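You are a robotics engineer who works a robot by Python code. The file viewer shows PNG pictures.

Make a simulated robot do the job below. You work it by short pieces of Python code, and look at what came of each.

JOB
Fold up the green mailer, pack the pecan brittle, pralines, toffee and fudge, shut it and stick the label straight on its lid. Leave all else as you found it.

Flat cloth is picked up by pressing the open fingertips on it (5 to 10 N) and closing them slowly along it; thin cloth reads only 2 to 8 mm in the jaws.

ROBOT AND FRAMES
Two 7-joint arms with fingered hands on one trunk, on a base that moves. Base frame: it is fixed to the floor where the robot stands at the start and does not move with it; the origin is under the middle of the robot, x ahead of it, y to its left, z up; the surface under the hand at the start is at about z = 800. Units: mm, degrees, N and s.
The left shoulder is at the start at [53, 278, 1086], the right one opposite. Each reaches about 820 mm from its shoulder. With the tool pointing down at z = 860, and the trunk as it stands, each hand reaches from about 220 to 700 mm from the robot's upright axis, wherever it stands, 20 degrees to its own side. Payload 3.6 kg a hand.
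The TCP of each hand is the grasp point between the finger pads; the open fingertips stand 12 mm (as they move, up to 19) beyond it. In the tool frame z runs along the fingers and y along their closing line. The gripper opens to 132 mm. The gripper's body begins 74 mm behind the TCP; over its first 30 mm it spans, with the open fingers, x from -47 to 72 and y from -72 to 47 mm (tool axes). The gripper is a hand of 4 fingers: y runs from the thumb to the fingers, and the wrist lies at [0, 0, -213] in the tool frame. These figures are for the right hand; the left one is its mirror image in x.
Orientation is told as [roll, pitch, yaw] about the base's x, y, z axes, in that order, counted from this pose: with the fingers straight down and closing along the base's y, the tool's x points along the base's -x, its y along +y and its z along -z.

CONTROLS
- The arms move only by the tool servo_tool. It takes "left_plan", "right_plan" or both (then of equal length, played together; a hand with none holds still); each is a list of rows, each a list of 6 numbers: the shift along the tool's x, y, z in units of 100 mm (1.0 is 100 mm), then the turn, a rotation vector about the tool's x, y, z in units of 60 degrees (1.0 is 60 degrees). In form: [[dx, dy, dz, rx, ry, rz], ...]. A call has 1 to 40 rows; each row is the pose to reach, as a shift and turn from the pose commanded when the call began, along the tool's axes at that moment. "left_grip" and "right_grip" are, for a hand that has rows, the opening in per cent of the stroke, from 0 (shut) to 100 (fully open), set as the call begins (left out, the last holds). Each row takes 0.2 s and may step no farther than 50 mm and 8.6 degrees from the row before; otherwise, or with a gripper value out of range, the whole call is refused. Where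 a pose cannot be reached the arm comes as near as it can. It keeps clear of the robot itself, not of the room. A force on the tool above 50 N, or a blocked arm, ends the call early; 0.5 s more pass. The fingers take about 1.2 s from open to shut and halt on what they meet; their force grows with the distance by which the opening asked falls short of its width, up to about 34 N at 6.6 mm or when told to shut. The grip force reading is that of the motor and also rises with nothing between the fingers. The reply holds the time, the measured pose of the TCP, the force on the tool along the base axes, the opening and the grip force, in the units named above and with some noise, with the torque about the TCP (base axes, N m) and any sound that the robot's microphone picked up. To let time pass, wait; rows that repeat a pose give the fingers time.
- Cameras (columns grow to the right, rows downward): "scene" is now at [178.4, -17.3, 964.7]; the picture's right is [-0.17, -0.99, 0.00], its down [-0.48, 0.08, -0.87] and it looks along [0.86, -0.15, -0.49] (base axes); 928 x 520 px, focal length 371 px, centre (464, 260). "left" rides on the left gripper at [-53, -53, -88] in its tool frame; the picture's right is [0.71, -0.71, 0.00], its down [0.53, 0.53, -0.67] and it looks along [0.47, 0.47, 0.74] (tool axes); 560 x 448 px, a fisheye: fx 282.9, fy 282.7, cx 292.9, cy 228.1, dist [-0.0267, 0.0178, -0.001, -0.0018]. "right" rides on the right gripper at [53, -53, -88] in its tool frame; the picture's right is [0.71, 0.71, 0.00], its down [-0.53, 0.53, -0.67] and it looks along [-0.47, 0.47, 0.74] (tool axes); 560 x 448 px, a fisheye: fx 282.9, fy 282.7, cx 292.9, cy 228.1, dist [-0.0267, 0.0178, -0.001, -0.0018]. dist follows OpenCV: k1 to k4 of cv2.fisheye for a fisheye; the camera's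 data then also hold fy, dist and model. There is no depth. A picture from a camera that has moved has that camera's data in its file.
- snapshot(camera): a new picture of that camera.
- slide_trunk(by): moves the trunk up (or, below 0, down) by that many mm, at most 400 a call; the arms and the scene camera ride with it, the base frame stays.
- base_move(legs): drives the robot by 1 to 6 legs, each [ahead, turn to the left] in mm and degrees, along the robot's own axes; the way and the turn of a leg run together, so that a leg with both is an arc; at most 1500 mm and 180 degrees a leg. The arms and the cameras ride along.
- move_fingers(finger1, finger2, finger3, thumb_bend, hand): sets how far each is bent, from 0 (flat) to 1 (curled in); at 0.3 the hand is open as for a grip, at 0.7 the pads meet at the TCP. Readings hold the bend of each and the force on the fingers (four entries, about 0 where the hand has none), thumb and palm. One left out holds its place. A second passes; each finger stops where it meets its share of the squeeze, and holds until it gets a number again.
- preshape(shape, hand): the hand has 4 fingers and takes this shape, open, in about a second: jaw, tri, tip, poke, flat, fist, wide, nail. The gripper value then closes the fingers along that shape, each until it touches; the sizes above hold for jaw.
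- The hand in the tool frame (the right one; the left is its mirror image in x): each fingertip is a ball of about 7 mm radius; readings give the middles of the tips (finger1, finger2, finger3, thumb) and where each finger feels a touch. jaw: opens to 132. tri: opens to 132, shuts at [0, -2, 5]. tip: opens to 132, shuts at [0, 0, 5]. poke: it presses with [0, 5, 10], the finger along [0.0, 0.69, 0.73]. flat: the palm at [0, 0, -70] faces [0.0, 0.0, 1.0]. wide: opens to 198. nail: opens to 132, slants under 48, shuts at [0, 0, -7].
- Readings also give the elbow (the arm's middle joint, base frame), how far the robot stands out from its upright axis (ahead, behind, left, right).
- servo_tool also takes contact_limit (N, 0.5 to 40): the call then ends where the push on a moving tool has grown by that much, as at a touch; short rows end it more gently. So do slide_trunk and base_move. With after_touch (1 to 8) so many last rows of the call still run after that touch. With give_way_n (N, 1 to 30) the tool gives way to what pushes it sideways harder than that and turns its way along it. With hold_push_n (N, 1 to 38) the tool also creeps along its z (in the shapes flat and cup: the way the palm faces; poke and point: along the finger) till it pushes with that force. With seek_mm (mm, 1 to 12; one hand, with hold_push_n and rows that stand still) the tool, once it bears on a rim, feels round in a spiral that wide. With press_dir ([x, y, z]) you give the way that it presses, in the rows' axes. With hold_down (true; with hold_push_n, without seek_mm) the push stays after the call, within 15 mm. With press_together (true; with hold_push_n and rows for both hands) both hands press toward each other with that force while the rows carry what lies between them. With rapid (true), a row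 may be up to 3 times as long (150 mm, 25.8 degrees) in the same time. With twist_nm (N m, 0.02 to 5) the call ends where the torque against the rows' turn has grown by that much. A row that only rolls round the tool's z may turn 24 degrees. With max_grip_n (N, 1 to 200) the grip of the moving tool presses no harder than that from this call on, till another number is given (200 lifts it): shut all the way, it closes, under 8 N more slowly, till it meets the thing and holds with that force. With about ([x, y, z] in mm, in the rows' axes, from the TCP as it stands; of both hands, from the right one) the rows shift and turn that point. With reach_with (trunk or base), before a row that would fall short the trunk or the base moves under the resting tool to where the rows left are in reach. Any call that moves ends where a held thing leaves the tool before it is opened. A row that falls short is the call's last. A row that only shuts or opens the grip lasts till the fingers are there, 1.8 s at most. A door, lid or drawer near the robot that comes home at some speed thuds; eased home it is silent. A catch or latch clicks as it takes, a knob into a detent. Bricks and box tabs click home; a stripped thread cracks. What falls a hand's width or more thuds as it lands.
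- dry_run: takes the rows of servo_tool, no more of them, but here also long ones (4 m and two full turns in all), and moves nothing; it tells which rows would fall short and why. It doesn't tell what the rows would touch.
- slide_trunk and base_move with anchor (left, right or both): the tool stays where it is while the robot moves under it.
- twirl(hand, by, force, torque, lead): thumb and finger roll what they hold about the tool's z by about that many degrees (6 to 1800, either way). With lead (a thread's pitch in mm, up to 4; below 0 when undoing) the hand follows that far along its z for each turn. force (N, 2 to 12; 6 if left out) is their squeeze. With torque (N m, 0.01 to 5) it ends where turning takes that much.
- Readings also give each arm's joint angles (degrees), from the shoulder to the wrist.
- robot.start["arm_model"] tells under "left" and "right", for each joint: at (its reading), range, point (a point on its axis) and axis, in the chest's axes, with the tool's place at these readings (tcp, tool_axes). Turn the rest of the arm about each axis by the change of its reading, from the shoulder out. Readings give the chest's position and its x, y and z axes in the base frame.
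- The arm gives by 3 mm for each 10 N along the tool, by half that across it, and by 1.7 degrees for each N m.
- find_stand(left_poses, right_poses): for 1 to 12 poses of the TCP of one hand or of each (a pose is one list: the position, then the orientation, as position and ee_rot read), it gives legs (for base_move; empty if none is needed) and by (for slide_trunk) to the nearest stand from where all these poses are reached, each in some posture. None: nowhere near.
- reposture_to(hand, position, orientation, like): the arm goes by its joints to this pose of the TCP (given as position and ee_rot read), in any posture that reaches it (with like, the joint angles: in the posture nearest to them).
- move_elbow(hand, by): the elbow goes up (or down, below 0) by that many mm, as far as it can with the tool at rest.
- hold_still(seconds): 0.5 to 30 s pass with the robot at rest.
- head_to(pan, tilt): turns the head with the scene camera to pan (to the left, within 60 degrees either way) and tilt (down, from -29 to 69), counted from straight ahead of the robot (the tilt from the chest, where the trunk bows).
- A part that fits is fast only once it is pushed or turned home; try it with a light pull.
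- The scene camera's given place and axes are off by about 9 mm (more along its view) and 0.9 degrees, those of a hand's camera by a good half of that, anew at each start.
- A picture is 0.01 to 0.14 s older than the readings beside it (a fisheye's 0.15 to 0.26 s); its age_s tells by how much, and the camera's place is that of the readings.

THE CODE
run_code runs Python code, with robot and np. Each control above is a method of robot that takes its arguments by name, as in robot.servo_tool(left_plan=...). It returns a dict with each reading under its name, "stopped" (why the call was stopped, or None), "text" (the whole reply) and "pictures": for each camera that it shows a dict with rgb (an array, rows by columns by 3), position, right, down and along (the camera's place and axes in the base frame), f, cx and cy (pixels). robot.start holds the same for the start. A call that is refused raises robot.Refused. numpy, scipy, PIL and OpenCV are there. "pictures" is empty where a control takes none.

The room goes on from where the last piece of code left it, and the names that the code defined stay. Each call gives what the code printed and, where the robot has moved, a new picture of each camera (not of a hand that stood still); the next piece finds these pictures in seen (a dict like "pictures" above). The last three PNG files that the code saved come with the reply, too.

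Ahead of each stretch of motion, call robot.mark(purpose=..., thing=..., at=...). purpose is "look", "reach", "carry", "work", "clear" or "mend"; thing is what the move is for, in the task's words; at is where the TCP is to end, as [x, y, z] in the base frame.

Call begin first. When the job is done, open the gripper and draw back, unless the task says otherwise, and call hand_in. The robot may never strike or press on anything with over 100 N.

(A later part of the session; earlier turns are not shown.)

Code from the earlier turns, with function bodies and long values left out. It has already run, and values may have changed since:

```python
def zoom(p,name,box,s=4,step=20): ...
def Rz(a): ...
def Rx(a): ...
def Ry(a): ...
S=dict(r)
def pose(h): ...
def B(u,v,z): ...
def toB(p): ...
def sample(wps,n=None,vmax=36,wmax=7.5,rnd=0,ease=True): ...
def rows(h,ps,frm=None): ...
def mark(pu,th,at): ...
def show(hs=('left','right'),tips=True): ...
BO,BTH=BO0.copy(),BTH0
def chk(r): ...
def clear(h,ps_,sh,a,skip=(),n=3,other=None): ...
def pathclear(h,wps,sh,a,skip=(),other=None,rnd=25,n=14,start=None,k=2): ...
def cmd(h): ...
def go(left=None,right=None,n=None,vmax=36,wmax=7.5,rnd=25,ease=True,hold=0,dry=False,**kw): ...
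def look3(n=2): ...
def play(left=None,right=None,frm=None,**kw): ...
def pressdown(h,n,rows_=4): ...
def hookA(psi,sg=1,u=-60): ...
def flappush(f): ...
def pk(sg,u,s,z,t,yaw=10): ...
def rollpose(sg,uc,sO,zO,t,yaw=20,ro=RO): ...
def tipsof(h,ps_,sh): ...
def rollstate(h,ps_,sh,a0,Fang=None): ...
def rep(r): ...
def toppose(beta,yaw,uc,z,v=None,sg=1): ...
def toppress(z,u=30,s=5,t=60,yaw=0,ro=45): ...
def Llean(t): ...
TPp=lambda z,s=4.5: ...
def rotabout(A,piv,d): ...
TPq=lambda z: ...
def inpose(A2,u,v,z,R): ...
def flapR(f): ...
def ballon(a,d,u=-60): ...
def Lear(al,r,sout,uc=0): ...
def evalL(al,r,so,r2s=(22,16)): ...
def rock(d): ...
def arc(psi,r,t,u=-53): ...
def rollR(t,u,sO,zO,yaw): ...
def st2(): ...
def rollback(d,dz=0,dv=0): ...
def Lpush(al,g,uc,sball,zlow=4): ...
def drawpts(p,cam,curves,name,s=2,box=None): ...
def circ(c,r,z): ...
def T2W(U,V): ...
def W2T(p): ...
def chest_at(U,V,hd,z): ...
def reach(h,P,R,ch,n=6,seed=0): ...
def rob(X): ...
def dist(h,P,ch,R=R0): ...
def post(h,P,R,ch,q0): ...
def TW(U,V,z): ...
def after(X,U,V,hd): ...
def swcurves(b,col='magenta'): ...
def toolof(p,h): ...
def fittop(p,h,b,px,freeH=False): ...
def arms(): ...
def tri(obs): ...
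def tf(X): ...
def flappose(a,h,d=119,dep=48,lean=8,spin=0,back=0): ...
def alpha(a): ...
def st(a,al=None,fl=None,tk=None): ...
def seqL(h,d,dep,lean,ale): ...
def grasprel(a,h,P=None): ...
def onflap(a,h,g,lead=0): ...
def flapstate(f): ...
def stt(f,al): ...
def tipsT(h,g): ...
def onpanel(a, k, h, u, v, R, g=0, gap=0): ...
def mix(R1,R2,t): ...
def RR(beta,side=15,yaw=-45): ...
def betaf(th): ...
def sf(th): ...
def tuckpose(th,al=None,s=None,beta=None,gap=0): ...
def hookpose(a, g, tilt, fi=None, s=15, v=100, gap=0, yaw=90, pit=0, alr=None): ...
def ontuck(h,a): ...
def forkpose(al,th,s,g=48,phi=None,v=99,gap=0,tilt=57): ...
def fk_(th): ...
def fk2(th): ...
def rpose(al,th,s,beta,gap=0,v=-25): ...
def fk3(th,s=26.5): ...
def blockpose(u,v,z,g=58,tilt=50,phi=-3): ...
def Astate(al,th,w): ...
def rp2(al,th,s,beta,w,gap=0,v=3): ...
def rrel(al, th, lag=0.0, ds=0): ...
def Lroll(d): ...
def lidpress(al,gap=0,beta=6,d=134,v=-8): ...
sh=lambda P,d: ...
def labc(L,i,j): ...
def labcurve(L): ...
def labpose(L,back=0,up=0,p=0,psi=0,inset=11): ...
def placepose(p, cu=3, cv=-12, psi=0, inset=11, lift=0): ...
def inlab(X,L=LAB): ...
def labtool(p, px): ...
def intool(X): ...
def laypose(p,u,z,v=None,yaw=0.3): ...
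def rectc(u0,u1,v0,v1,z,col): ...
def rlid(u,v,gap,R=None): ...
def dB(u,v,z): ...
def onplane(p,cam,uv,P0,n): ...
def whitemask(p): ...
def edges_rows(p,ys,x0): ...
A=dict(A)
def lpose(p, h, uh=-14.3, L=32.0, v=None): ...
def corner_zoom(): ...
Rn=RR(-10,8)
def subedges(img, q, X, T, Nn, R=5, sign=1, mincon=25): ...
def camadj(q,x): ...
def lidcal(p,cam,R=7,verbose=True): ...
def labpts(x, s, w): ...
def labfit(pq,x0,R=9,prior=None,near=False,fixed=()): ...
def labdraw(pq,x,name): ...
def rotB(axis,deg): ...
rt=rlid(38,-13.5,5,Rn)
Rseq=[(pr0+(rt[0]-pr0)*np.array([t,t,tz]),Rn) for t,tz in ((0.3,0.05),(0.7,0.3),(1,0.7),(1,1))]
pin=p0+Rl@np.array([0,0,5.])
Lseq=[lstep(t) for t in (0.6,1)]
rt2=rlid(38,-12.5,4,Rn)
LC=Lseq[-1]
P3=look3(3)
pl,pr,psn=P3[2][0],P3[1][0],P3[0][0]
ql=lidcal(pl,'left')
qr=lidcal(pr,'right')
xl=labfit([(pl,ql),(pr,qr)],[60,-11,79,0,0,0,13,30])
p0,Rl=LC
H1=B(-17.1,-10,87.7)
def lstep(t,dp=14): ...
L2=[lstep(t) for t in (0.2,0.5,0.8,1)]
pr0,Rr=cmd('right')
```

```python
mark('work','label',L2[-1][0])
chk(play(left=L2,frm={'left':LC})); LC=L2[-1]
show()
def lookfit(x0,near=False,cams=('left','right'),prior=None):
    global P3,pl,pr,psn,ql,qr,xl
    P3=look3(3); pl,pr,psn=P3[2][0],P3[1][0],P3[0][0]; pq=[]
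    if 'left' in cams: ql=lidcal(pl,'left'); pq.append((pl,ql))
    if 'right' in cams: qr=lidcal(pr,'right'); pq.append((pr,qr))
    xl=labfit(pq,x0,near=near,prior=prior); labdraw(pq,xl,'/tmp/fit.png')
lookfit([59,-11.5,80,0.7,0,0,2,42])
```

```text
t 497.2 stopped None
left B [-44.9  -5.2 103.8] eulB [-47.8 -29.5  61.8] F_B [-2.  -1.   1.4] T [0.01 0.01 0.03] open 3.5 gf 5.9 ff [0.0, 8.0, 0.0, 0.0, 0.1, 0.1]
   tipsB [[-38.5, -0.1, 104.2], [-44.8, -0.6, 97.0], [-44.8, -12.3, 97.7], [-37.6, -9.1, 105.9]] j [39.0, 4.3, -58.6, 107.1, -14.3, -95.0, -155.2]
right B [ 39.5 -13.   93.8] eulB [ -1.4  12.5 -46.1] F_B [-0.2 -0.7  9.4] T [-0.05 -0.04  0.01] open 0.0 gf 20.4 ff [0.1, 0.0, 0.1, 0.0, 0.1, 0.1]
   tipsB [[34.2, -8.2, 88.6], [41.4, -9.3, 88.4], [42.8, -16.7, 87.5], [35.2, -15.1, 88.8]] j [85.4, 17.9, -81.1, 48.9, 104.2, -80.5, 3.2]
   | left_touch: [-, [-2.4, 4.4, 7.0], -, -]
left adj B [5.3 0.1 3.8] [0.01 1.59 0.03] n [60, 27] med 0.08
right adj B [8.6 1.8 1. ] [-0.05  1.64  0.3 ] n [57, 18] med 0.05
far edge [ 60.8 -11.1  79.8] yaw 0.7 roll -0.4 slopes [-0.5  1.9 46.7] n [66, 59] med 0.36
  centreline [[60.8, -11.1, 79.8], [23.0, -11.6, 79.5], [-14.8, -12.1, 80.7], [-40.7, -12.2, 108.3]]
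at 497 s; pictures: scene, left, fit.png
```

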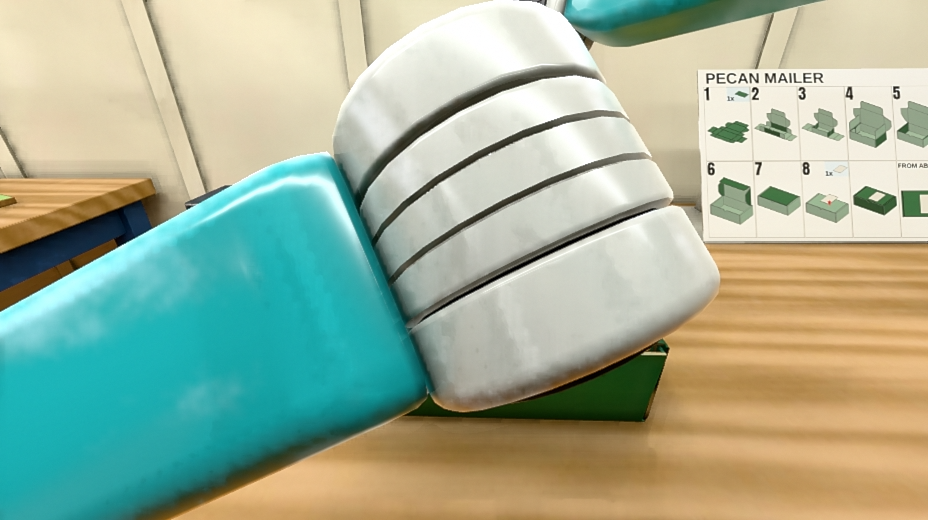

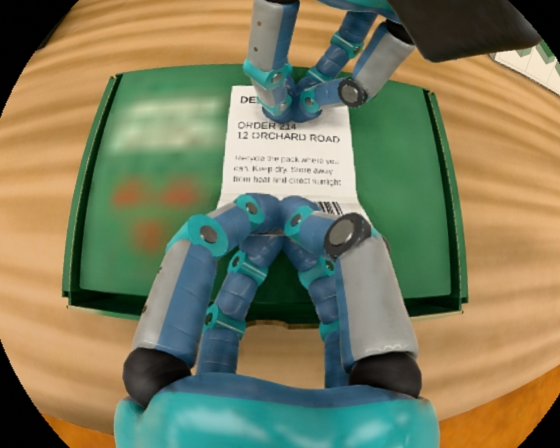

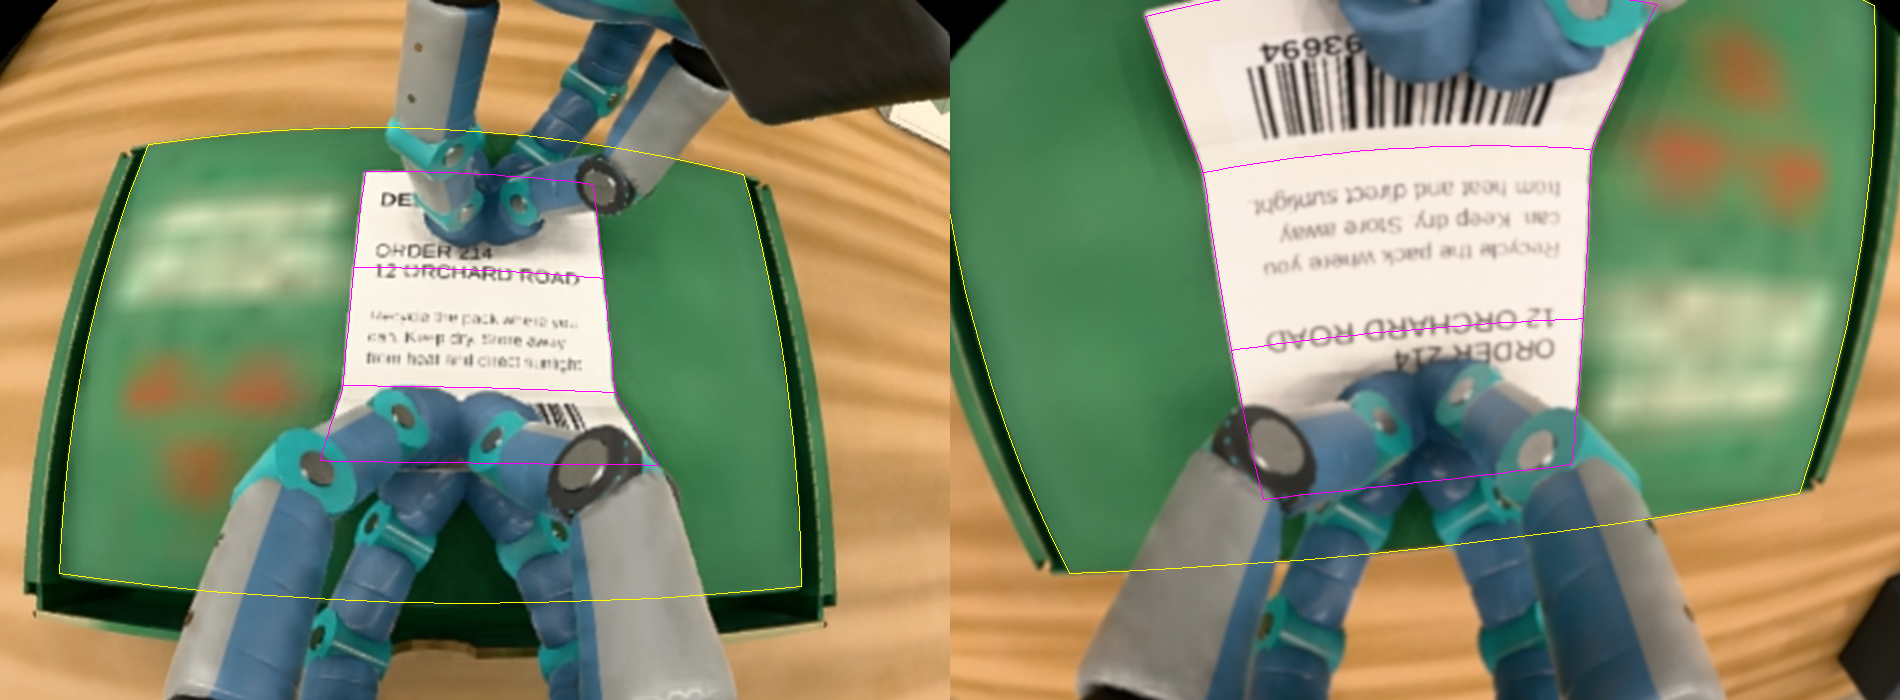

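```python
pr0,Rr=cmd('right'); print(toB(pr0))
Rm_=RR(-13,15)
rm=rlid(5,-12.5,3.5,Rm_)
Rseq=[(pr0+dB(-1,0,7),mix(Rr,Rm_,0.1)),(pr0+dB(-9,0,13),mix(Rr,Rm_,0.4)),(rm[0]+dB(10,0,9),mix(Rr,Rm_,0.75)),(rm[0]+dB(2,0,4),Rm_),rm]
print([[c for c in clear('right',s,0,st(A,0),n=30,other=('left',pose('left'),2)) if c[1]=='other'] for s in Rseq])
mark('work','label',rlid(5,-12.5,0,Rm_)[0])
chk(play(right=Rseq,frm={'right':(pr0,Rr)}))
pressdown('right',12,5)
show()
lookfit(xl)
```

```text
[ 38.94 -12.8   88.48]
[[(26.2, 'other', 'cam')], [(23.8, 'other', 'cam')], [(19.6, 'other', 'cam')], [(19.9, 'other', 'cam')], [(18.0, 'other', 'f0l2')]]
t 500.2 stopped None
left B [-43.7  -3.9 102.8] eulB [-47.8 -29.7  61.8] F_B [1.2 0.1 0.1] T [ 0.02  0.04 -0.02] open 3.4 gf 6.0 ff [0.0, 7.2, 3.9, 0.1, 0.1, 0.0]
   tipsB [[-35.6, 1.3, 102.4], [-43.6, 0.7, 96.0], [-43.5, -11.0, 96.7], [-37.3, -7.6, 103.3]] j [39.0, 4.4, -58.6, 106.9, -14.2, -94.8, -155.2]
right B [  6.5 -16.2  92. ] eulB [  1.1  19.9 -46.2] F_B [-2.  -1.3 11.8] T [0.   0.03 0.  ] open 0.0 gf 19.8 ff [0.0, 0.0, 0.0, 0.0, 0.0, 0.0]
   tipsB [[1.0, -10.7, 87.8], [9.6, -11.6, 86.9], [9.4, -19.1, 85.1], [1.9, -17.6, 87.1]] j [80.7, 25.6, -77.3, 63.3, 105.8, -76.7, 7.9]
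   | left_mean force: [0.54, -0.45, -0.07] | left_touch: [-, [-2.3, 3.9, 7.5], [4.6, -2.3, 5.8], -] | right_mean force: [-1.27, -1.19, 9.81]
left adj B [5.1 0.1 3.7] [-0.23  1.43  0.19] n [52, 27] med 0.09
right adj B [8.6 1.  1.6] [-0.07  1.68  0.43] n [52, 15] med 0.07
far edge [ 62.6 -10.8  78.6] yaw 0.6 roll -0.6 slopes [ 1.9 -1.5 49.7] n [53, 35] med 0.17
  centreline [[62.6, -10.8, 78.6], [24.9, -11.2, 79.9], [-12.9, -11.6, 78.9], [-37.4, -11.5, 107.7]]
at 500 s; pictures: scene, right, fit.png
```

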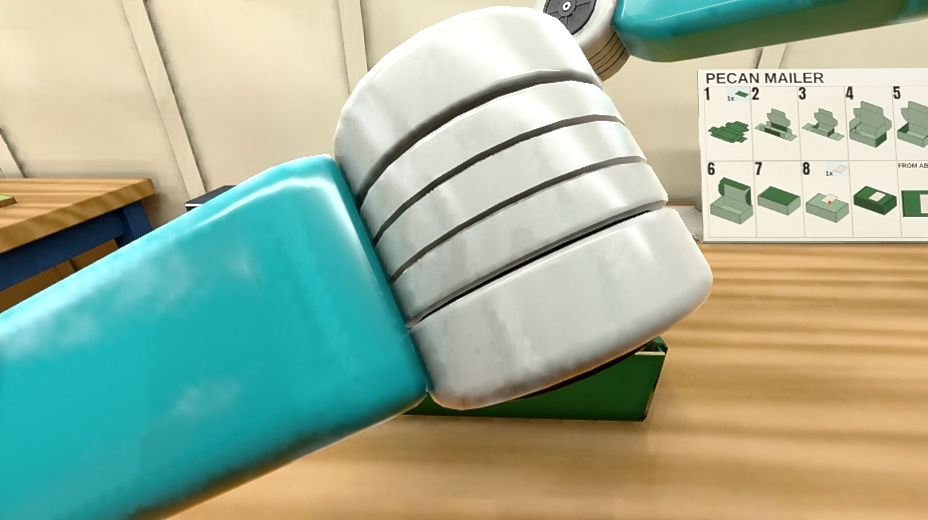

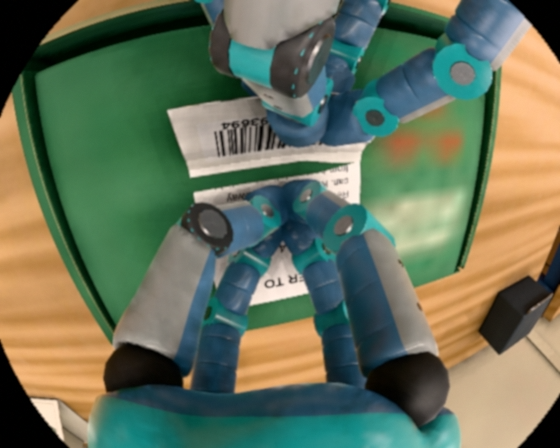

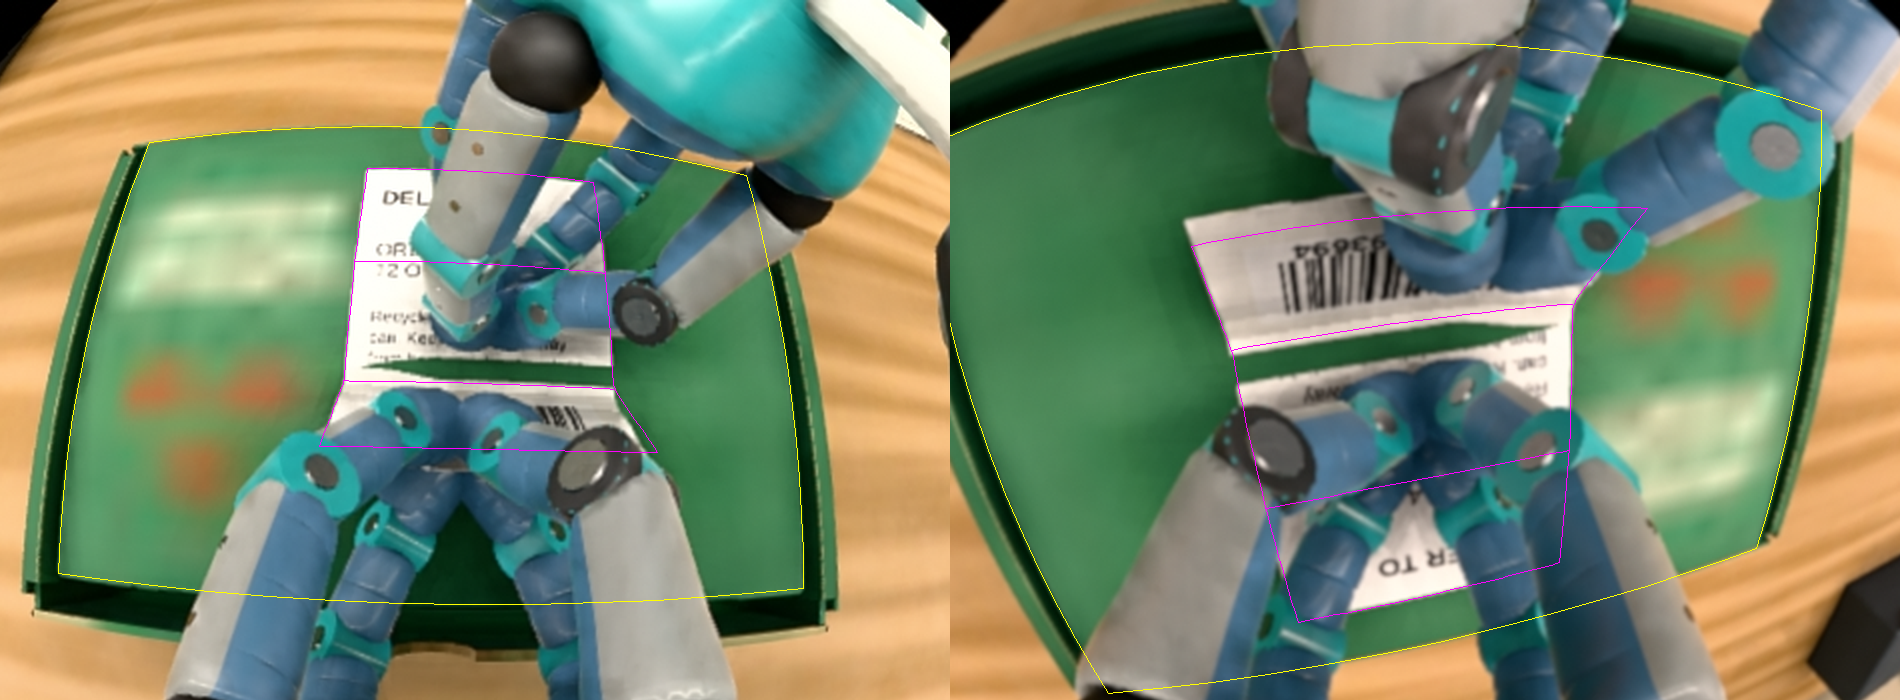

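```python
print(S['left_fingertips'])
p0,Rl=LC
d=Rl@np.array([-4.0,0,0])
L3=[(p0+d*t,Rl) for t in (0.8,1,1)]
print(toB(L3[-1][0]),clear('left',L3[-1],10,st(A,0),n=2))
mark('clear','label',L3[-1][0])
chk(play(left=L3,frm={'left':LC},left_grip=10)); LC=L3[-1]
show(); print(S['left_fingertips'])
lookfit(xl)
zoom(pl,'/tmp/l.png',(190,130,390,290),5)
```

```text
[[-7.1, 0.2, 6.5], [-0.2, 7.3, 3.8], [8.4, -0.7, 4.1], [-0.1, -5.4, 5.1]]
[-44.14  -1.11 105.63] [(5.9, 'lid', 'f1l2'), (7.6, 'tuck', 'f1l1')]
t 501.3 stopped None
left B [-43.5  -1.6 106.9] eulB [-48.1 -29.5  61.8] F_B [-0.4 -3.8 -0.3] T [-0.04  0.   -0.03] open 10.0 gf 0.0 ff [0.1, 0.0, 0.4, 0.0, 0.0, 0.0]
   tipsB [[-33.6, 7.9, 109.5], [-45.8, 5.8, 97.4], [-45.0, -11.1, 99.0], [-34.1, -8.7, 111.0]] j [39.1, 4.8, -58.2, 107.6, -13.9, -94.9, -155.5]
right B [  6.5 -16.1  92. ] eulB [  1.2  19.9 -46.2] F_B [-0.7 -0.9 10.2] T [ 0.04 -0.02  0.  ] open 0.0 gf 20.1 ff [0.2, 0.1, 0.1, 0.0, 0.0, 0.0]
   tipsB [[1.0, -10.5, 87.8], [9.5, -11.4, 86.9], [9.4, -18.9, 85.1], [1.8, -17.4, 87.1]] j [80.7, 25.6, -77.3, 63.2, 105.8, -76.6, 7.9]
   | left_touch: [-, -, [7.9, -4.8, 4.8], -]
[[-12.6, 0.2, 5.9], [-0.1, 11.8, 3.2], [11.8, -0.4, 4.0], [-0.4, -11.1, 5.7]]
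left adj B [ 3.6 -1.2  2. ] [-0.17  1.49  0.22] n [51, 22] med 0.09
right adj B [8.8 0.5 1.6] [-0.02  1.74  0.51] n [50, 15] med 0.07
far edge [ 61.2 -10.7  80.2] yaw 0.92 roll -0.1 slopes [ 0.2 -3.5 51.6] n [43, 33] med 0.22
  centreline [[61.2, -10.7, 80.2], [23.4, -11.3, 80.3], [-14.3, -12.0, 78.0], [-37.8, -12.3, 107.6]]
at 501 s; pictures: scene, left, fit.png, l.png
```

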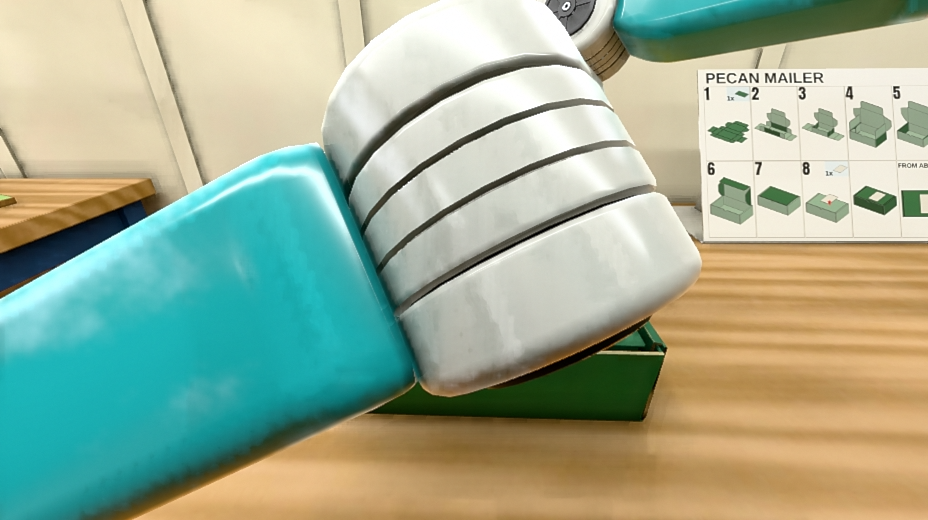

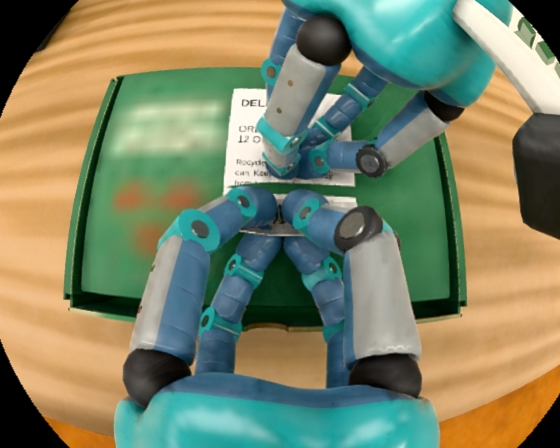

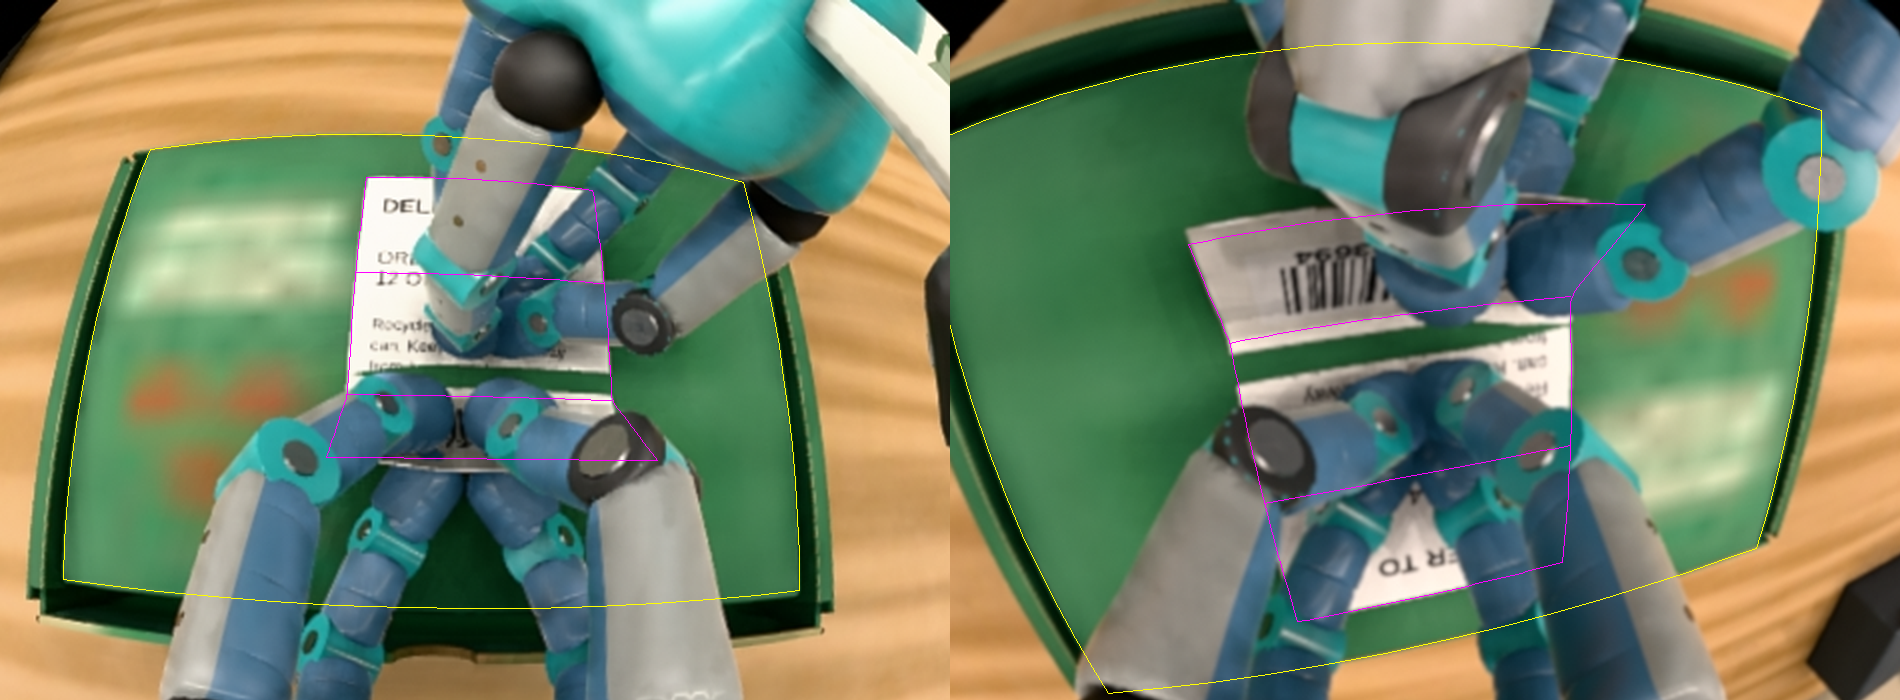

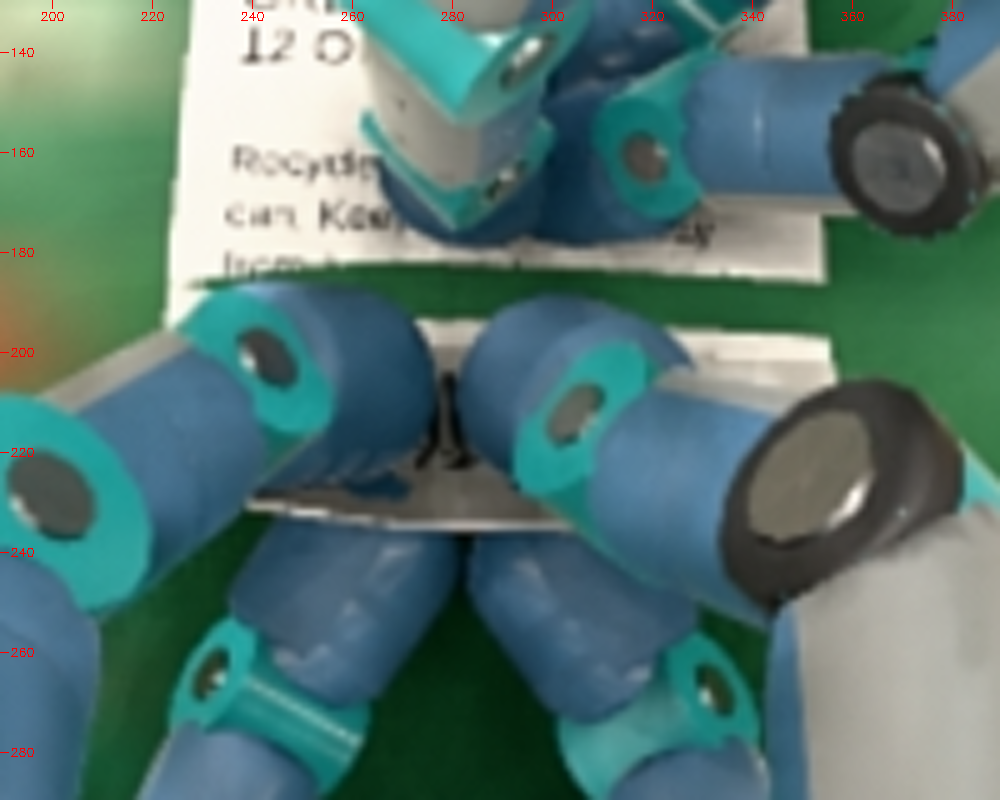

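```python
p0,Rl=LC
L4=[(p0+dB(-3.0*i,-min(i,2)*0.6,0.2*i),Rl) for i in range(1,6)]
mark('clear','label',L4[-1][0])
r=play(left=L4,frm={'left':LC},contact_limit=8)
show(); print(S['left_fingertips']); print(toB(cmd('left')[0]))
lookfit(xl)
zoom(pl,'/tmp/l.png',(190,130,390,290),5)
```

```text
t 502.7 stopped None
left B [-58.1  -2.4 106.8] eulB [-47.9 -29.6  61.7] F_B [-0.4  0.3  0.3] T [0.01 0.02 0.02] open 12.8 gf 0.0 ff [0.0, 0.0, 0.0, 0.0, 0.1, 0.0]
   tipsB [[-47.9, 8.3, 110.6], [-59.4, 5.5, 95.6], [-59.7, -12.2, 97.8], [-49.0, -10.6, 112.3]] j [38.3, 4.5, -59.9, 109.6, -15.1, -97.2, -154.9]
right B [  6.5 -16.1  92. ] eulB [  1.2  19.9 -46.2] F_B [-0.9 -0.7 11.7] T [-0.02  0.01  0.02] open 0.0 gf 19.8 ff [0.0, 0.0, 0.0, 0.0, 0.1, 0.1]
   tipsB [[1.0, -10.5, 87.8], [9.5, -11.4, 86.9], [9.4, -18.9, 85.1], [1.8, -17.4, 87.1]] j [80.7, 25.6, -77.3, 63.3, 105.8, -76.7, 7.9]
[[-14.3, 0.2, 5.4], [0.0, 12.8, 5.0], [12.6, 0.2, 4.6], [-0.2, -12.6, 4.7]]
[-58.14  -2.42 106.8 ]
left adj B [ 5.  -1.4  4. ] [-0.    1.55  0.3 ] n [54, 26] med 0.08
right adj B [8.5 0.5 1.6] [-0.03  1.65  0.53] n [56, 15] med 0.07
far edge [ 61.  -11.   80.4] yaw 0.84 roll 0.3 slopes [-0.9 -1.9 32.9] n [49, 41] med 0.29
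  centreline [[61.0, -11.0, 80.4], [23.3, -11.6, 79.8], [-14.5, -12.1, 78.6], [-46.3, -12.7, 99.1]]
at 503 s; pictures: scene, left, fit.png, l.png
```

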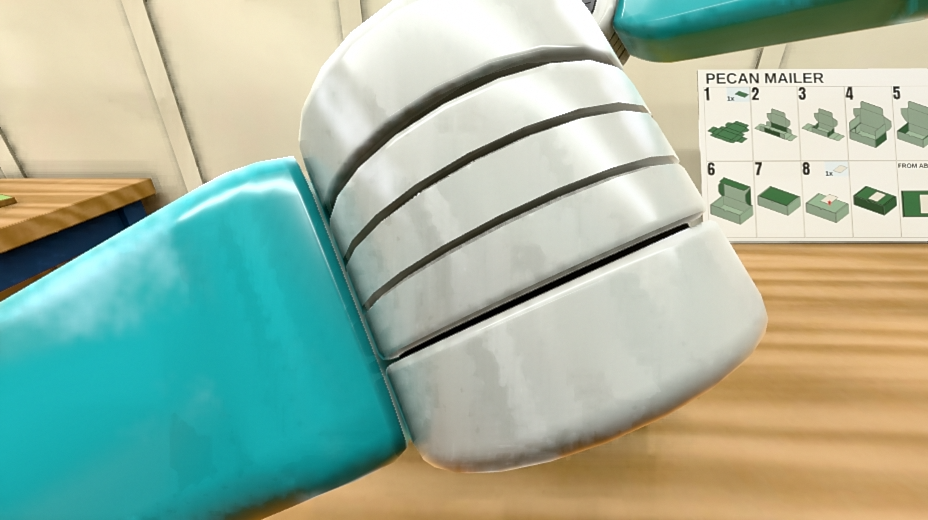

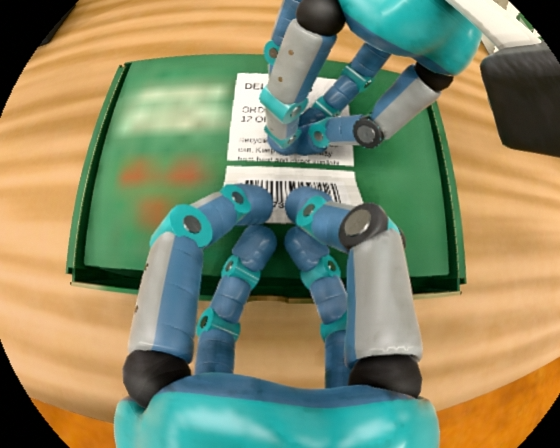

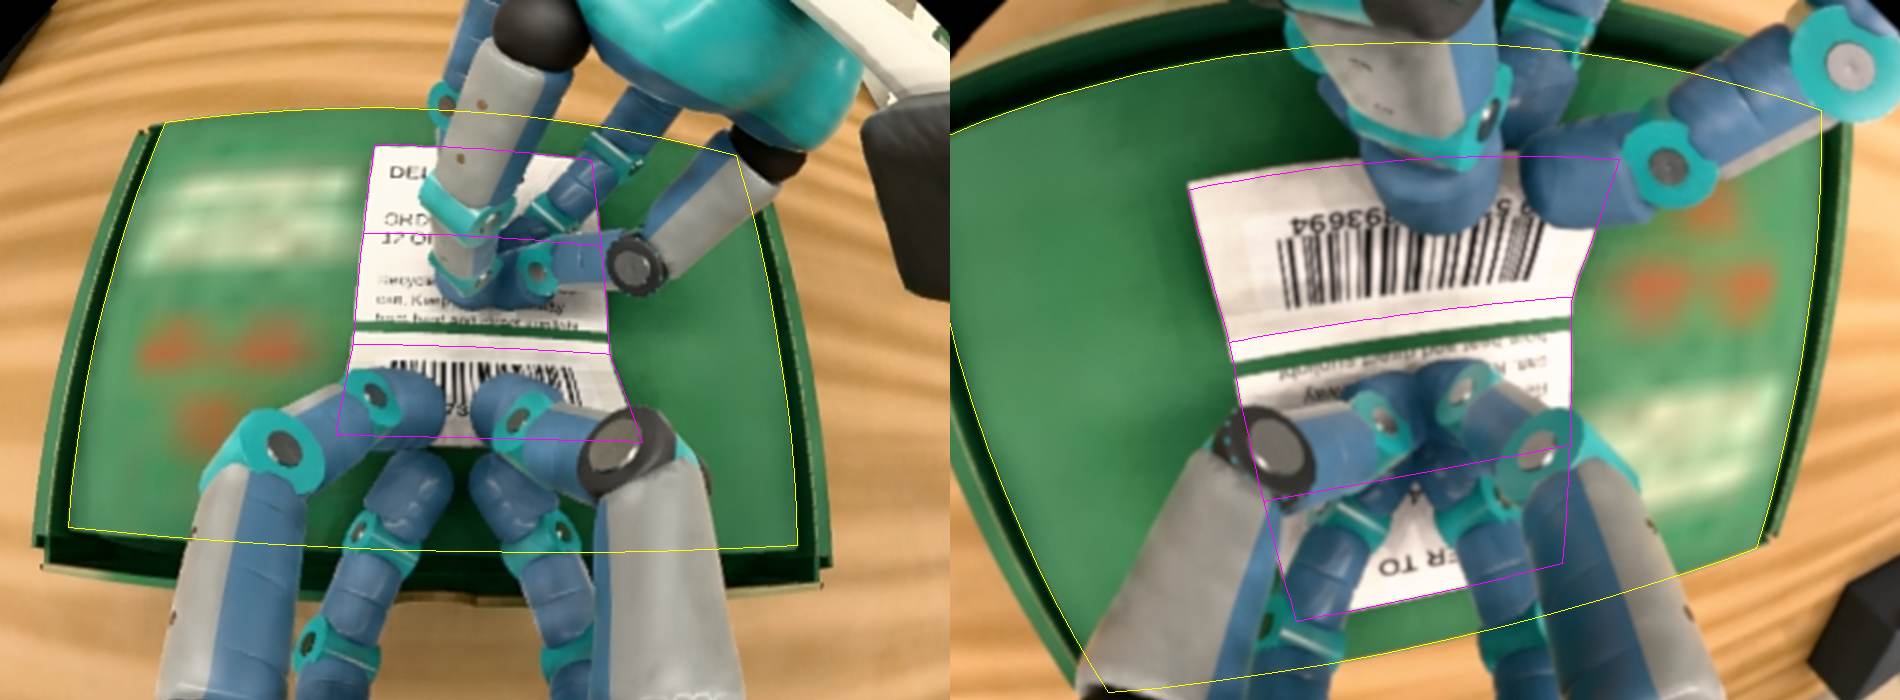

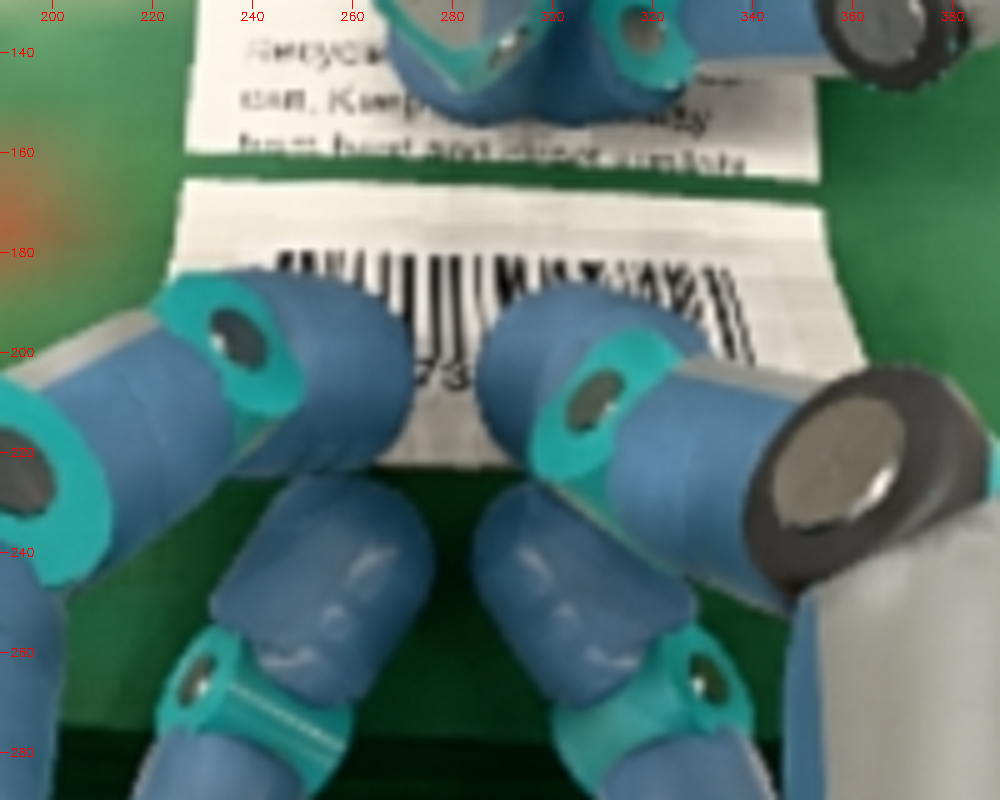

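```python
p0,Rl=cmd('left'); pr0,Rr=cmd('right')
Rpark=laypose(48,0,0,yaw=-22)[1]
WL=[(B(-76,18,126),mix(Rl,Rpark,0.1)),(B(-82,130,185),mix(Rl,Rpark,0.6)),(B(-60,215,205),Rpark)]
print(go(left=WL,dry=True)[:300])
pathclear('left',WL,30,st(A,0),other=('right',pose('right'),0),n=10)
R00=RR(0,0)
for u,g in [(-36,0),(-13,0),(22,0),(45,0)]:
    print(u,robot.dry_run(right_plan=rows('right',[rlid(u,-12,g,R00)],(pr0,Rr)))['text'].split('\n')[0][:200])
```

```text
every row is in reach
left fingertips at the last pose, as now bent (base frame): [[434.0, 160.0, 1009.0], [422.0, 168.0, 996.0], [411.0, 153.0, 996.0], [422.0, 145.0, 1008.0]]
  0 [-70.  14. 121.] [(14.7, 'F', 'f1l2'), (15.5, 'lid', 'tip1')]
  1 [-77.  34. 134.] [(28.6, 'F', 'f1l2'), (30.0, 'lid', 'tip1')]
  2 [-78.  56. 146.] [(40.8, 'F', 'f1l2'), (42.0, 'lid', 'tip1')]
  3 [-79.  77. 157.] [(52.9, 'F', 'f1l2'), (53.8, 'lid', 'tip1')]
  4 [-80.  99. 169.] [(63.8, 'IL', 'tip1'), (63.8, 'TL', 'tip1')]
  5 [-81. 122. 180.] [(76.3, 'SL', 'tip1'), (76.6, 'TL', 'tip1')]
  6 [-78. 145. 188.] [(85.3, 'SL', 'tip2'), (85.8, 'TL', 'tip2')]
  7 [-72. 168. 194.] [(94.0, 'SL', 'tip2'), (94.3, 'TL', 'tip2')]
  8 [-66. 192. 199.] [(107.5, 'SL', 'tip2'), (107.6, 'TL', 'tip2')]
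  9 [-60. 215. 205.] [(124.7, 'SL', 'tip2'), (124.7, 'TL', 'tip2')]
-36 every row is in reach
-13 every row is in reach
22 every row is in reach
45 every row is in reach
at 503 s; pictures: scene
```

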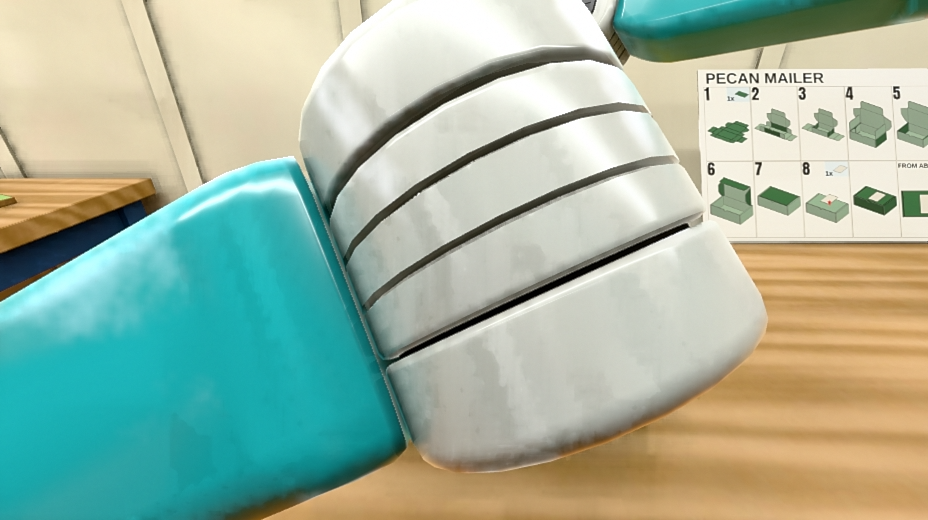

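```python
N=10
Ls=sample([(p0,Rl)]+WL,N,rnd=25)
print([toB(s[0]).round(0).tolist() for s in Ls])
rh=rlid(-29,-12,17,R00)
Rs=sample([(pr0,Rr),(pr0+dB(2,0,22),mix(Rr,R00,0.2)),(rh[0]+dB(8,0,8),mix(Rr,R00,0.85)),rh],N,rnd=12)
for i,(a,b) in enumerate(zip(Ls,Rs)):
    g=min(70,10+17*(i+1))
    print(i,g,toB(b[0]).round(0),clear('left',a,g,st(A,0),n=2,other=('right',b,0)))
```

```text
[[-64.0, 4.0, 113.0], [-73.0, 21.0, 126.0], [-78.0, 47.0, 141.0], [-79.0, 73.0, 155.0], [-80.0, 99.0, 169.0], [-81.0, 126.0, 182.0], [-76.0, 154.0, 191.0], [-68.0, 183.0, 197.0], [-63.0, 205.0, 203.0], [-60.0, 215.0, 205.0]]
0 27 [  6. -14.  91.] [(7.3, 'F', 'f1l2'), (7.6, 'lid', 'f1l2')]
1 44 [  7. -14. 100.] [(15.2, 'F', 'f1l2'), (17.3, 'lid', 'tip1')]
2 61 [  5. -14. 107.] [(23.7, 'other', 'f3l1'), (24.0, 'F', 'tip1')]
3 70 [  0. -13. 111.] [(35.5, 'F', 'tip1'), (36.2, 'other', 'f3l1')]
4 70 [ -5. -13. 112.] [(51.5, 'SL', 'tip1'), (52.0, 'other', 'tip3')]
5 70 [-11. -13. 113.] [(69.7, 'F', 'tip2'), (70.3, 'other', 'tip3')]
6 70 [-16. -12. 114.] [(77.8, 'F', 'tip2'), (78.7, 'SL', 'tip2')]
7 70 [-22. -12. 113.] [(87.8, 'SL', 'tip2'), (88.7, 'F', 'tip2')]
8 70 [-27. -12. 110.] [(101.4, 'SL', 'tip2'), (102.1, 'TL', 'tip2')]
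9 70 [-29. -12. 108.] [(108.7, 'SL', 'tip2'), (109.3, 'TL', 'tip2')]
at 503 s; pictures: none, as the robot has not moved
```

```python
mark('clear','label',Ls[-1][0])
chk(play(left=Ls,right=Rs,frm={'left':(p0,Rl),'right':(pr0,Rr)},left_grip=70))
LC=Ls[-1]; RC=Rs[-1]
show()
P3=look3(3); pl,pr,psn=P3[2][0],P3[1][0],P3[0][0]
zoom(psn,'/tmp/s.png',(310,200,690,430),3)
zoom(pl,'/tmp/l.png',(280,60,560,330),4)
```

```text
t 505.8 stopped None
left B [-59.3 215.7 206. ] eulB [-32.2 -27.9  31.7] F_B [-0.8  0.7  0. ] T [-0.    0.02 -0.01] open 91.6 gf 0.1 ff [0.1, 0.0, 0.0, 0.0, 0.0, 0.0]
   tipsB [[-16.4, 238.6, 227.6], [-67.9, 259.2, 177.6], [-96.5, 190.0, 176.9], [-42.8, 169.3, 226.7]] j [52.3, 64.5, -46.1, 136.8, 50.3, -75.8, -168.7]
right B [-29.1 -12.1 106.6] eulB [ -0.1  -0.1 -45.2] F_B [1.  0.2 0.2] T [-0.01 -0.01  0.01] open 0.0 gf 20.0 ff [0.0, 0.0, 0.1, 0.0, 0.1, 0.0]
   tipsB [[-33.4, -8.1, 100.0], [-24.9, -8.8, 101.3], [-24.7, -16.5, 101.5], [-32.5, -14.9, 101.3]] j [89.2, 26.2, -85.7, 82.3, 92.5, -77.3, 30.5]
at 506 s; pictures: scene, right, left, s.png, l.png
```

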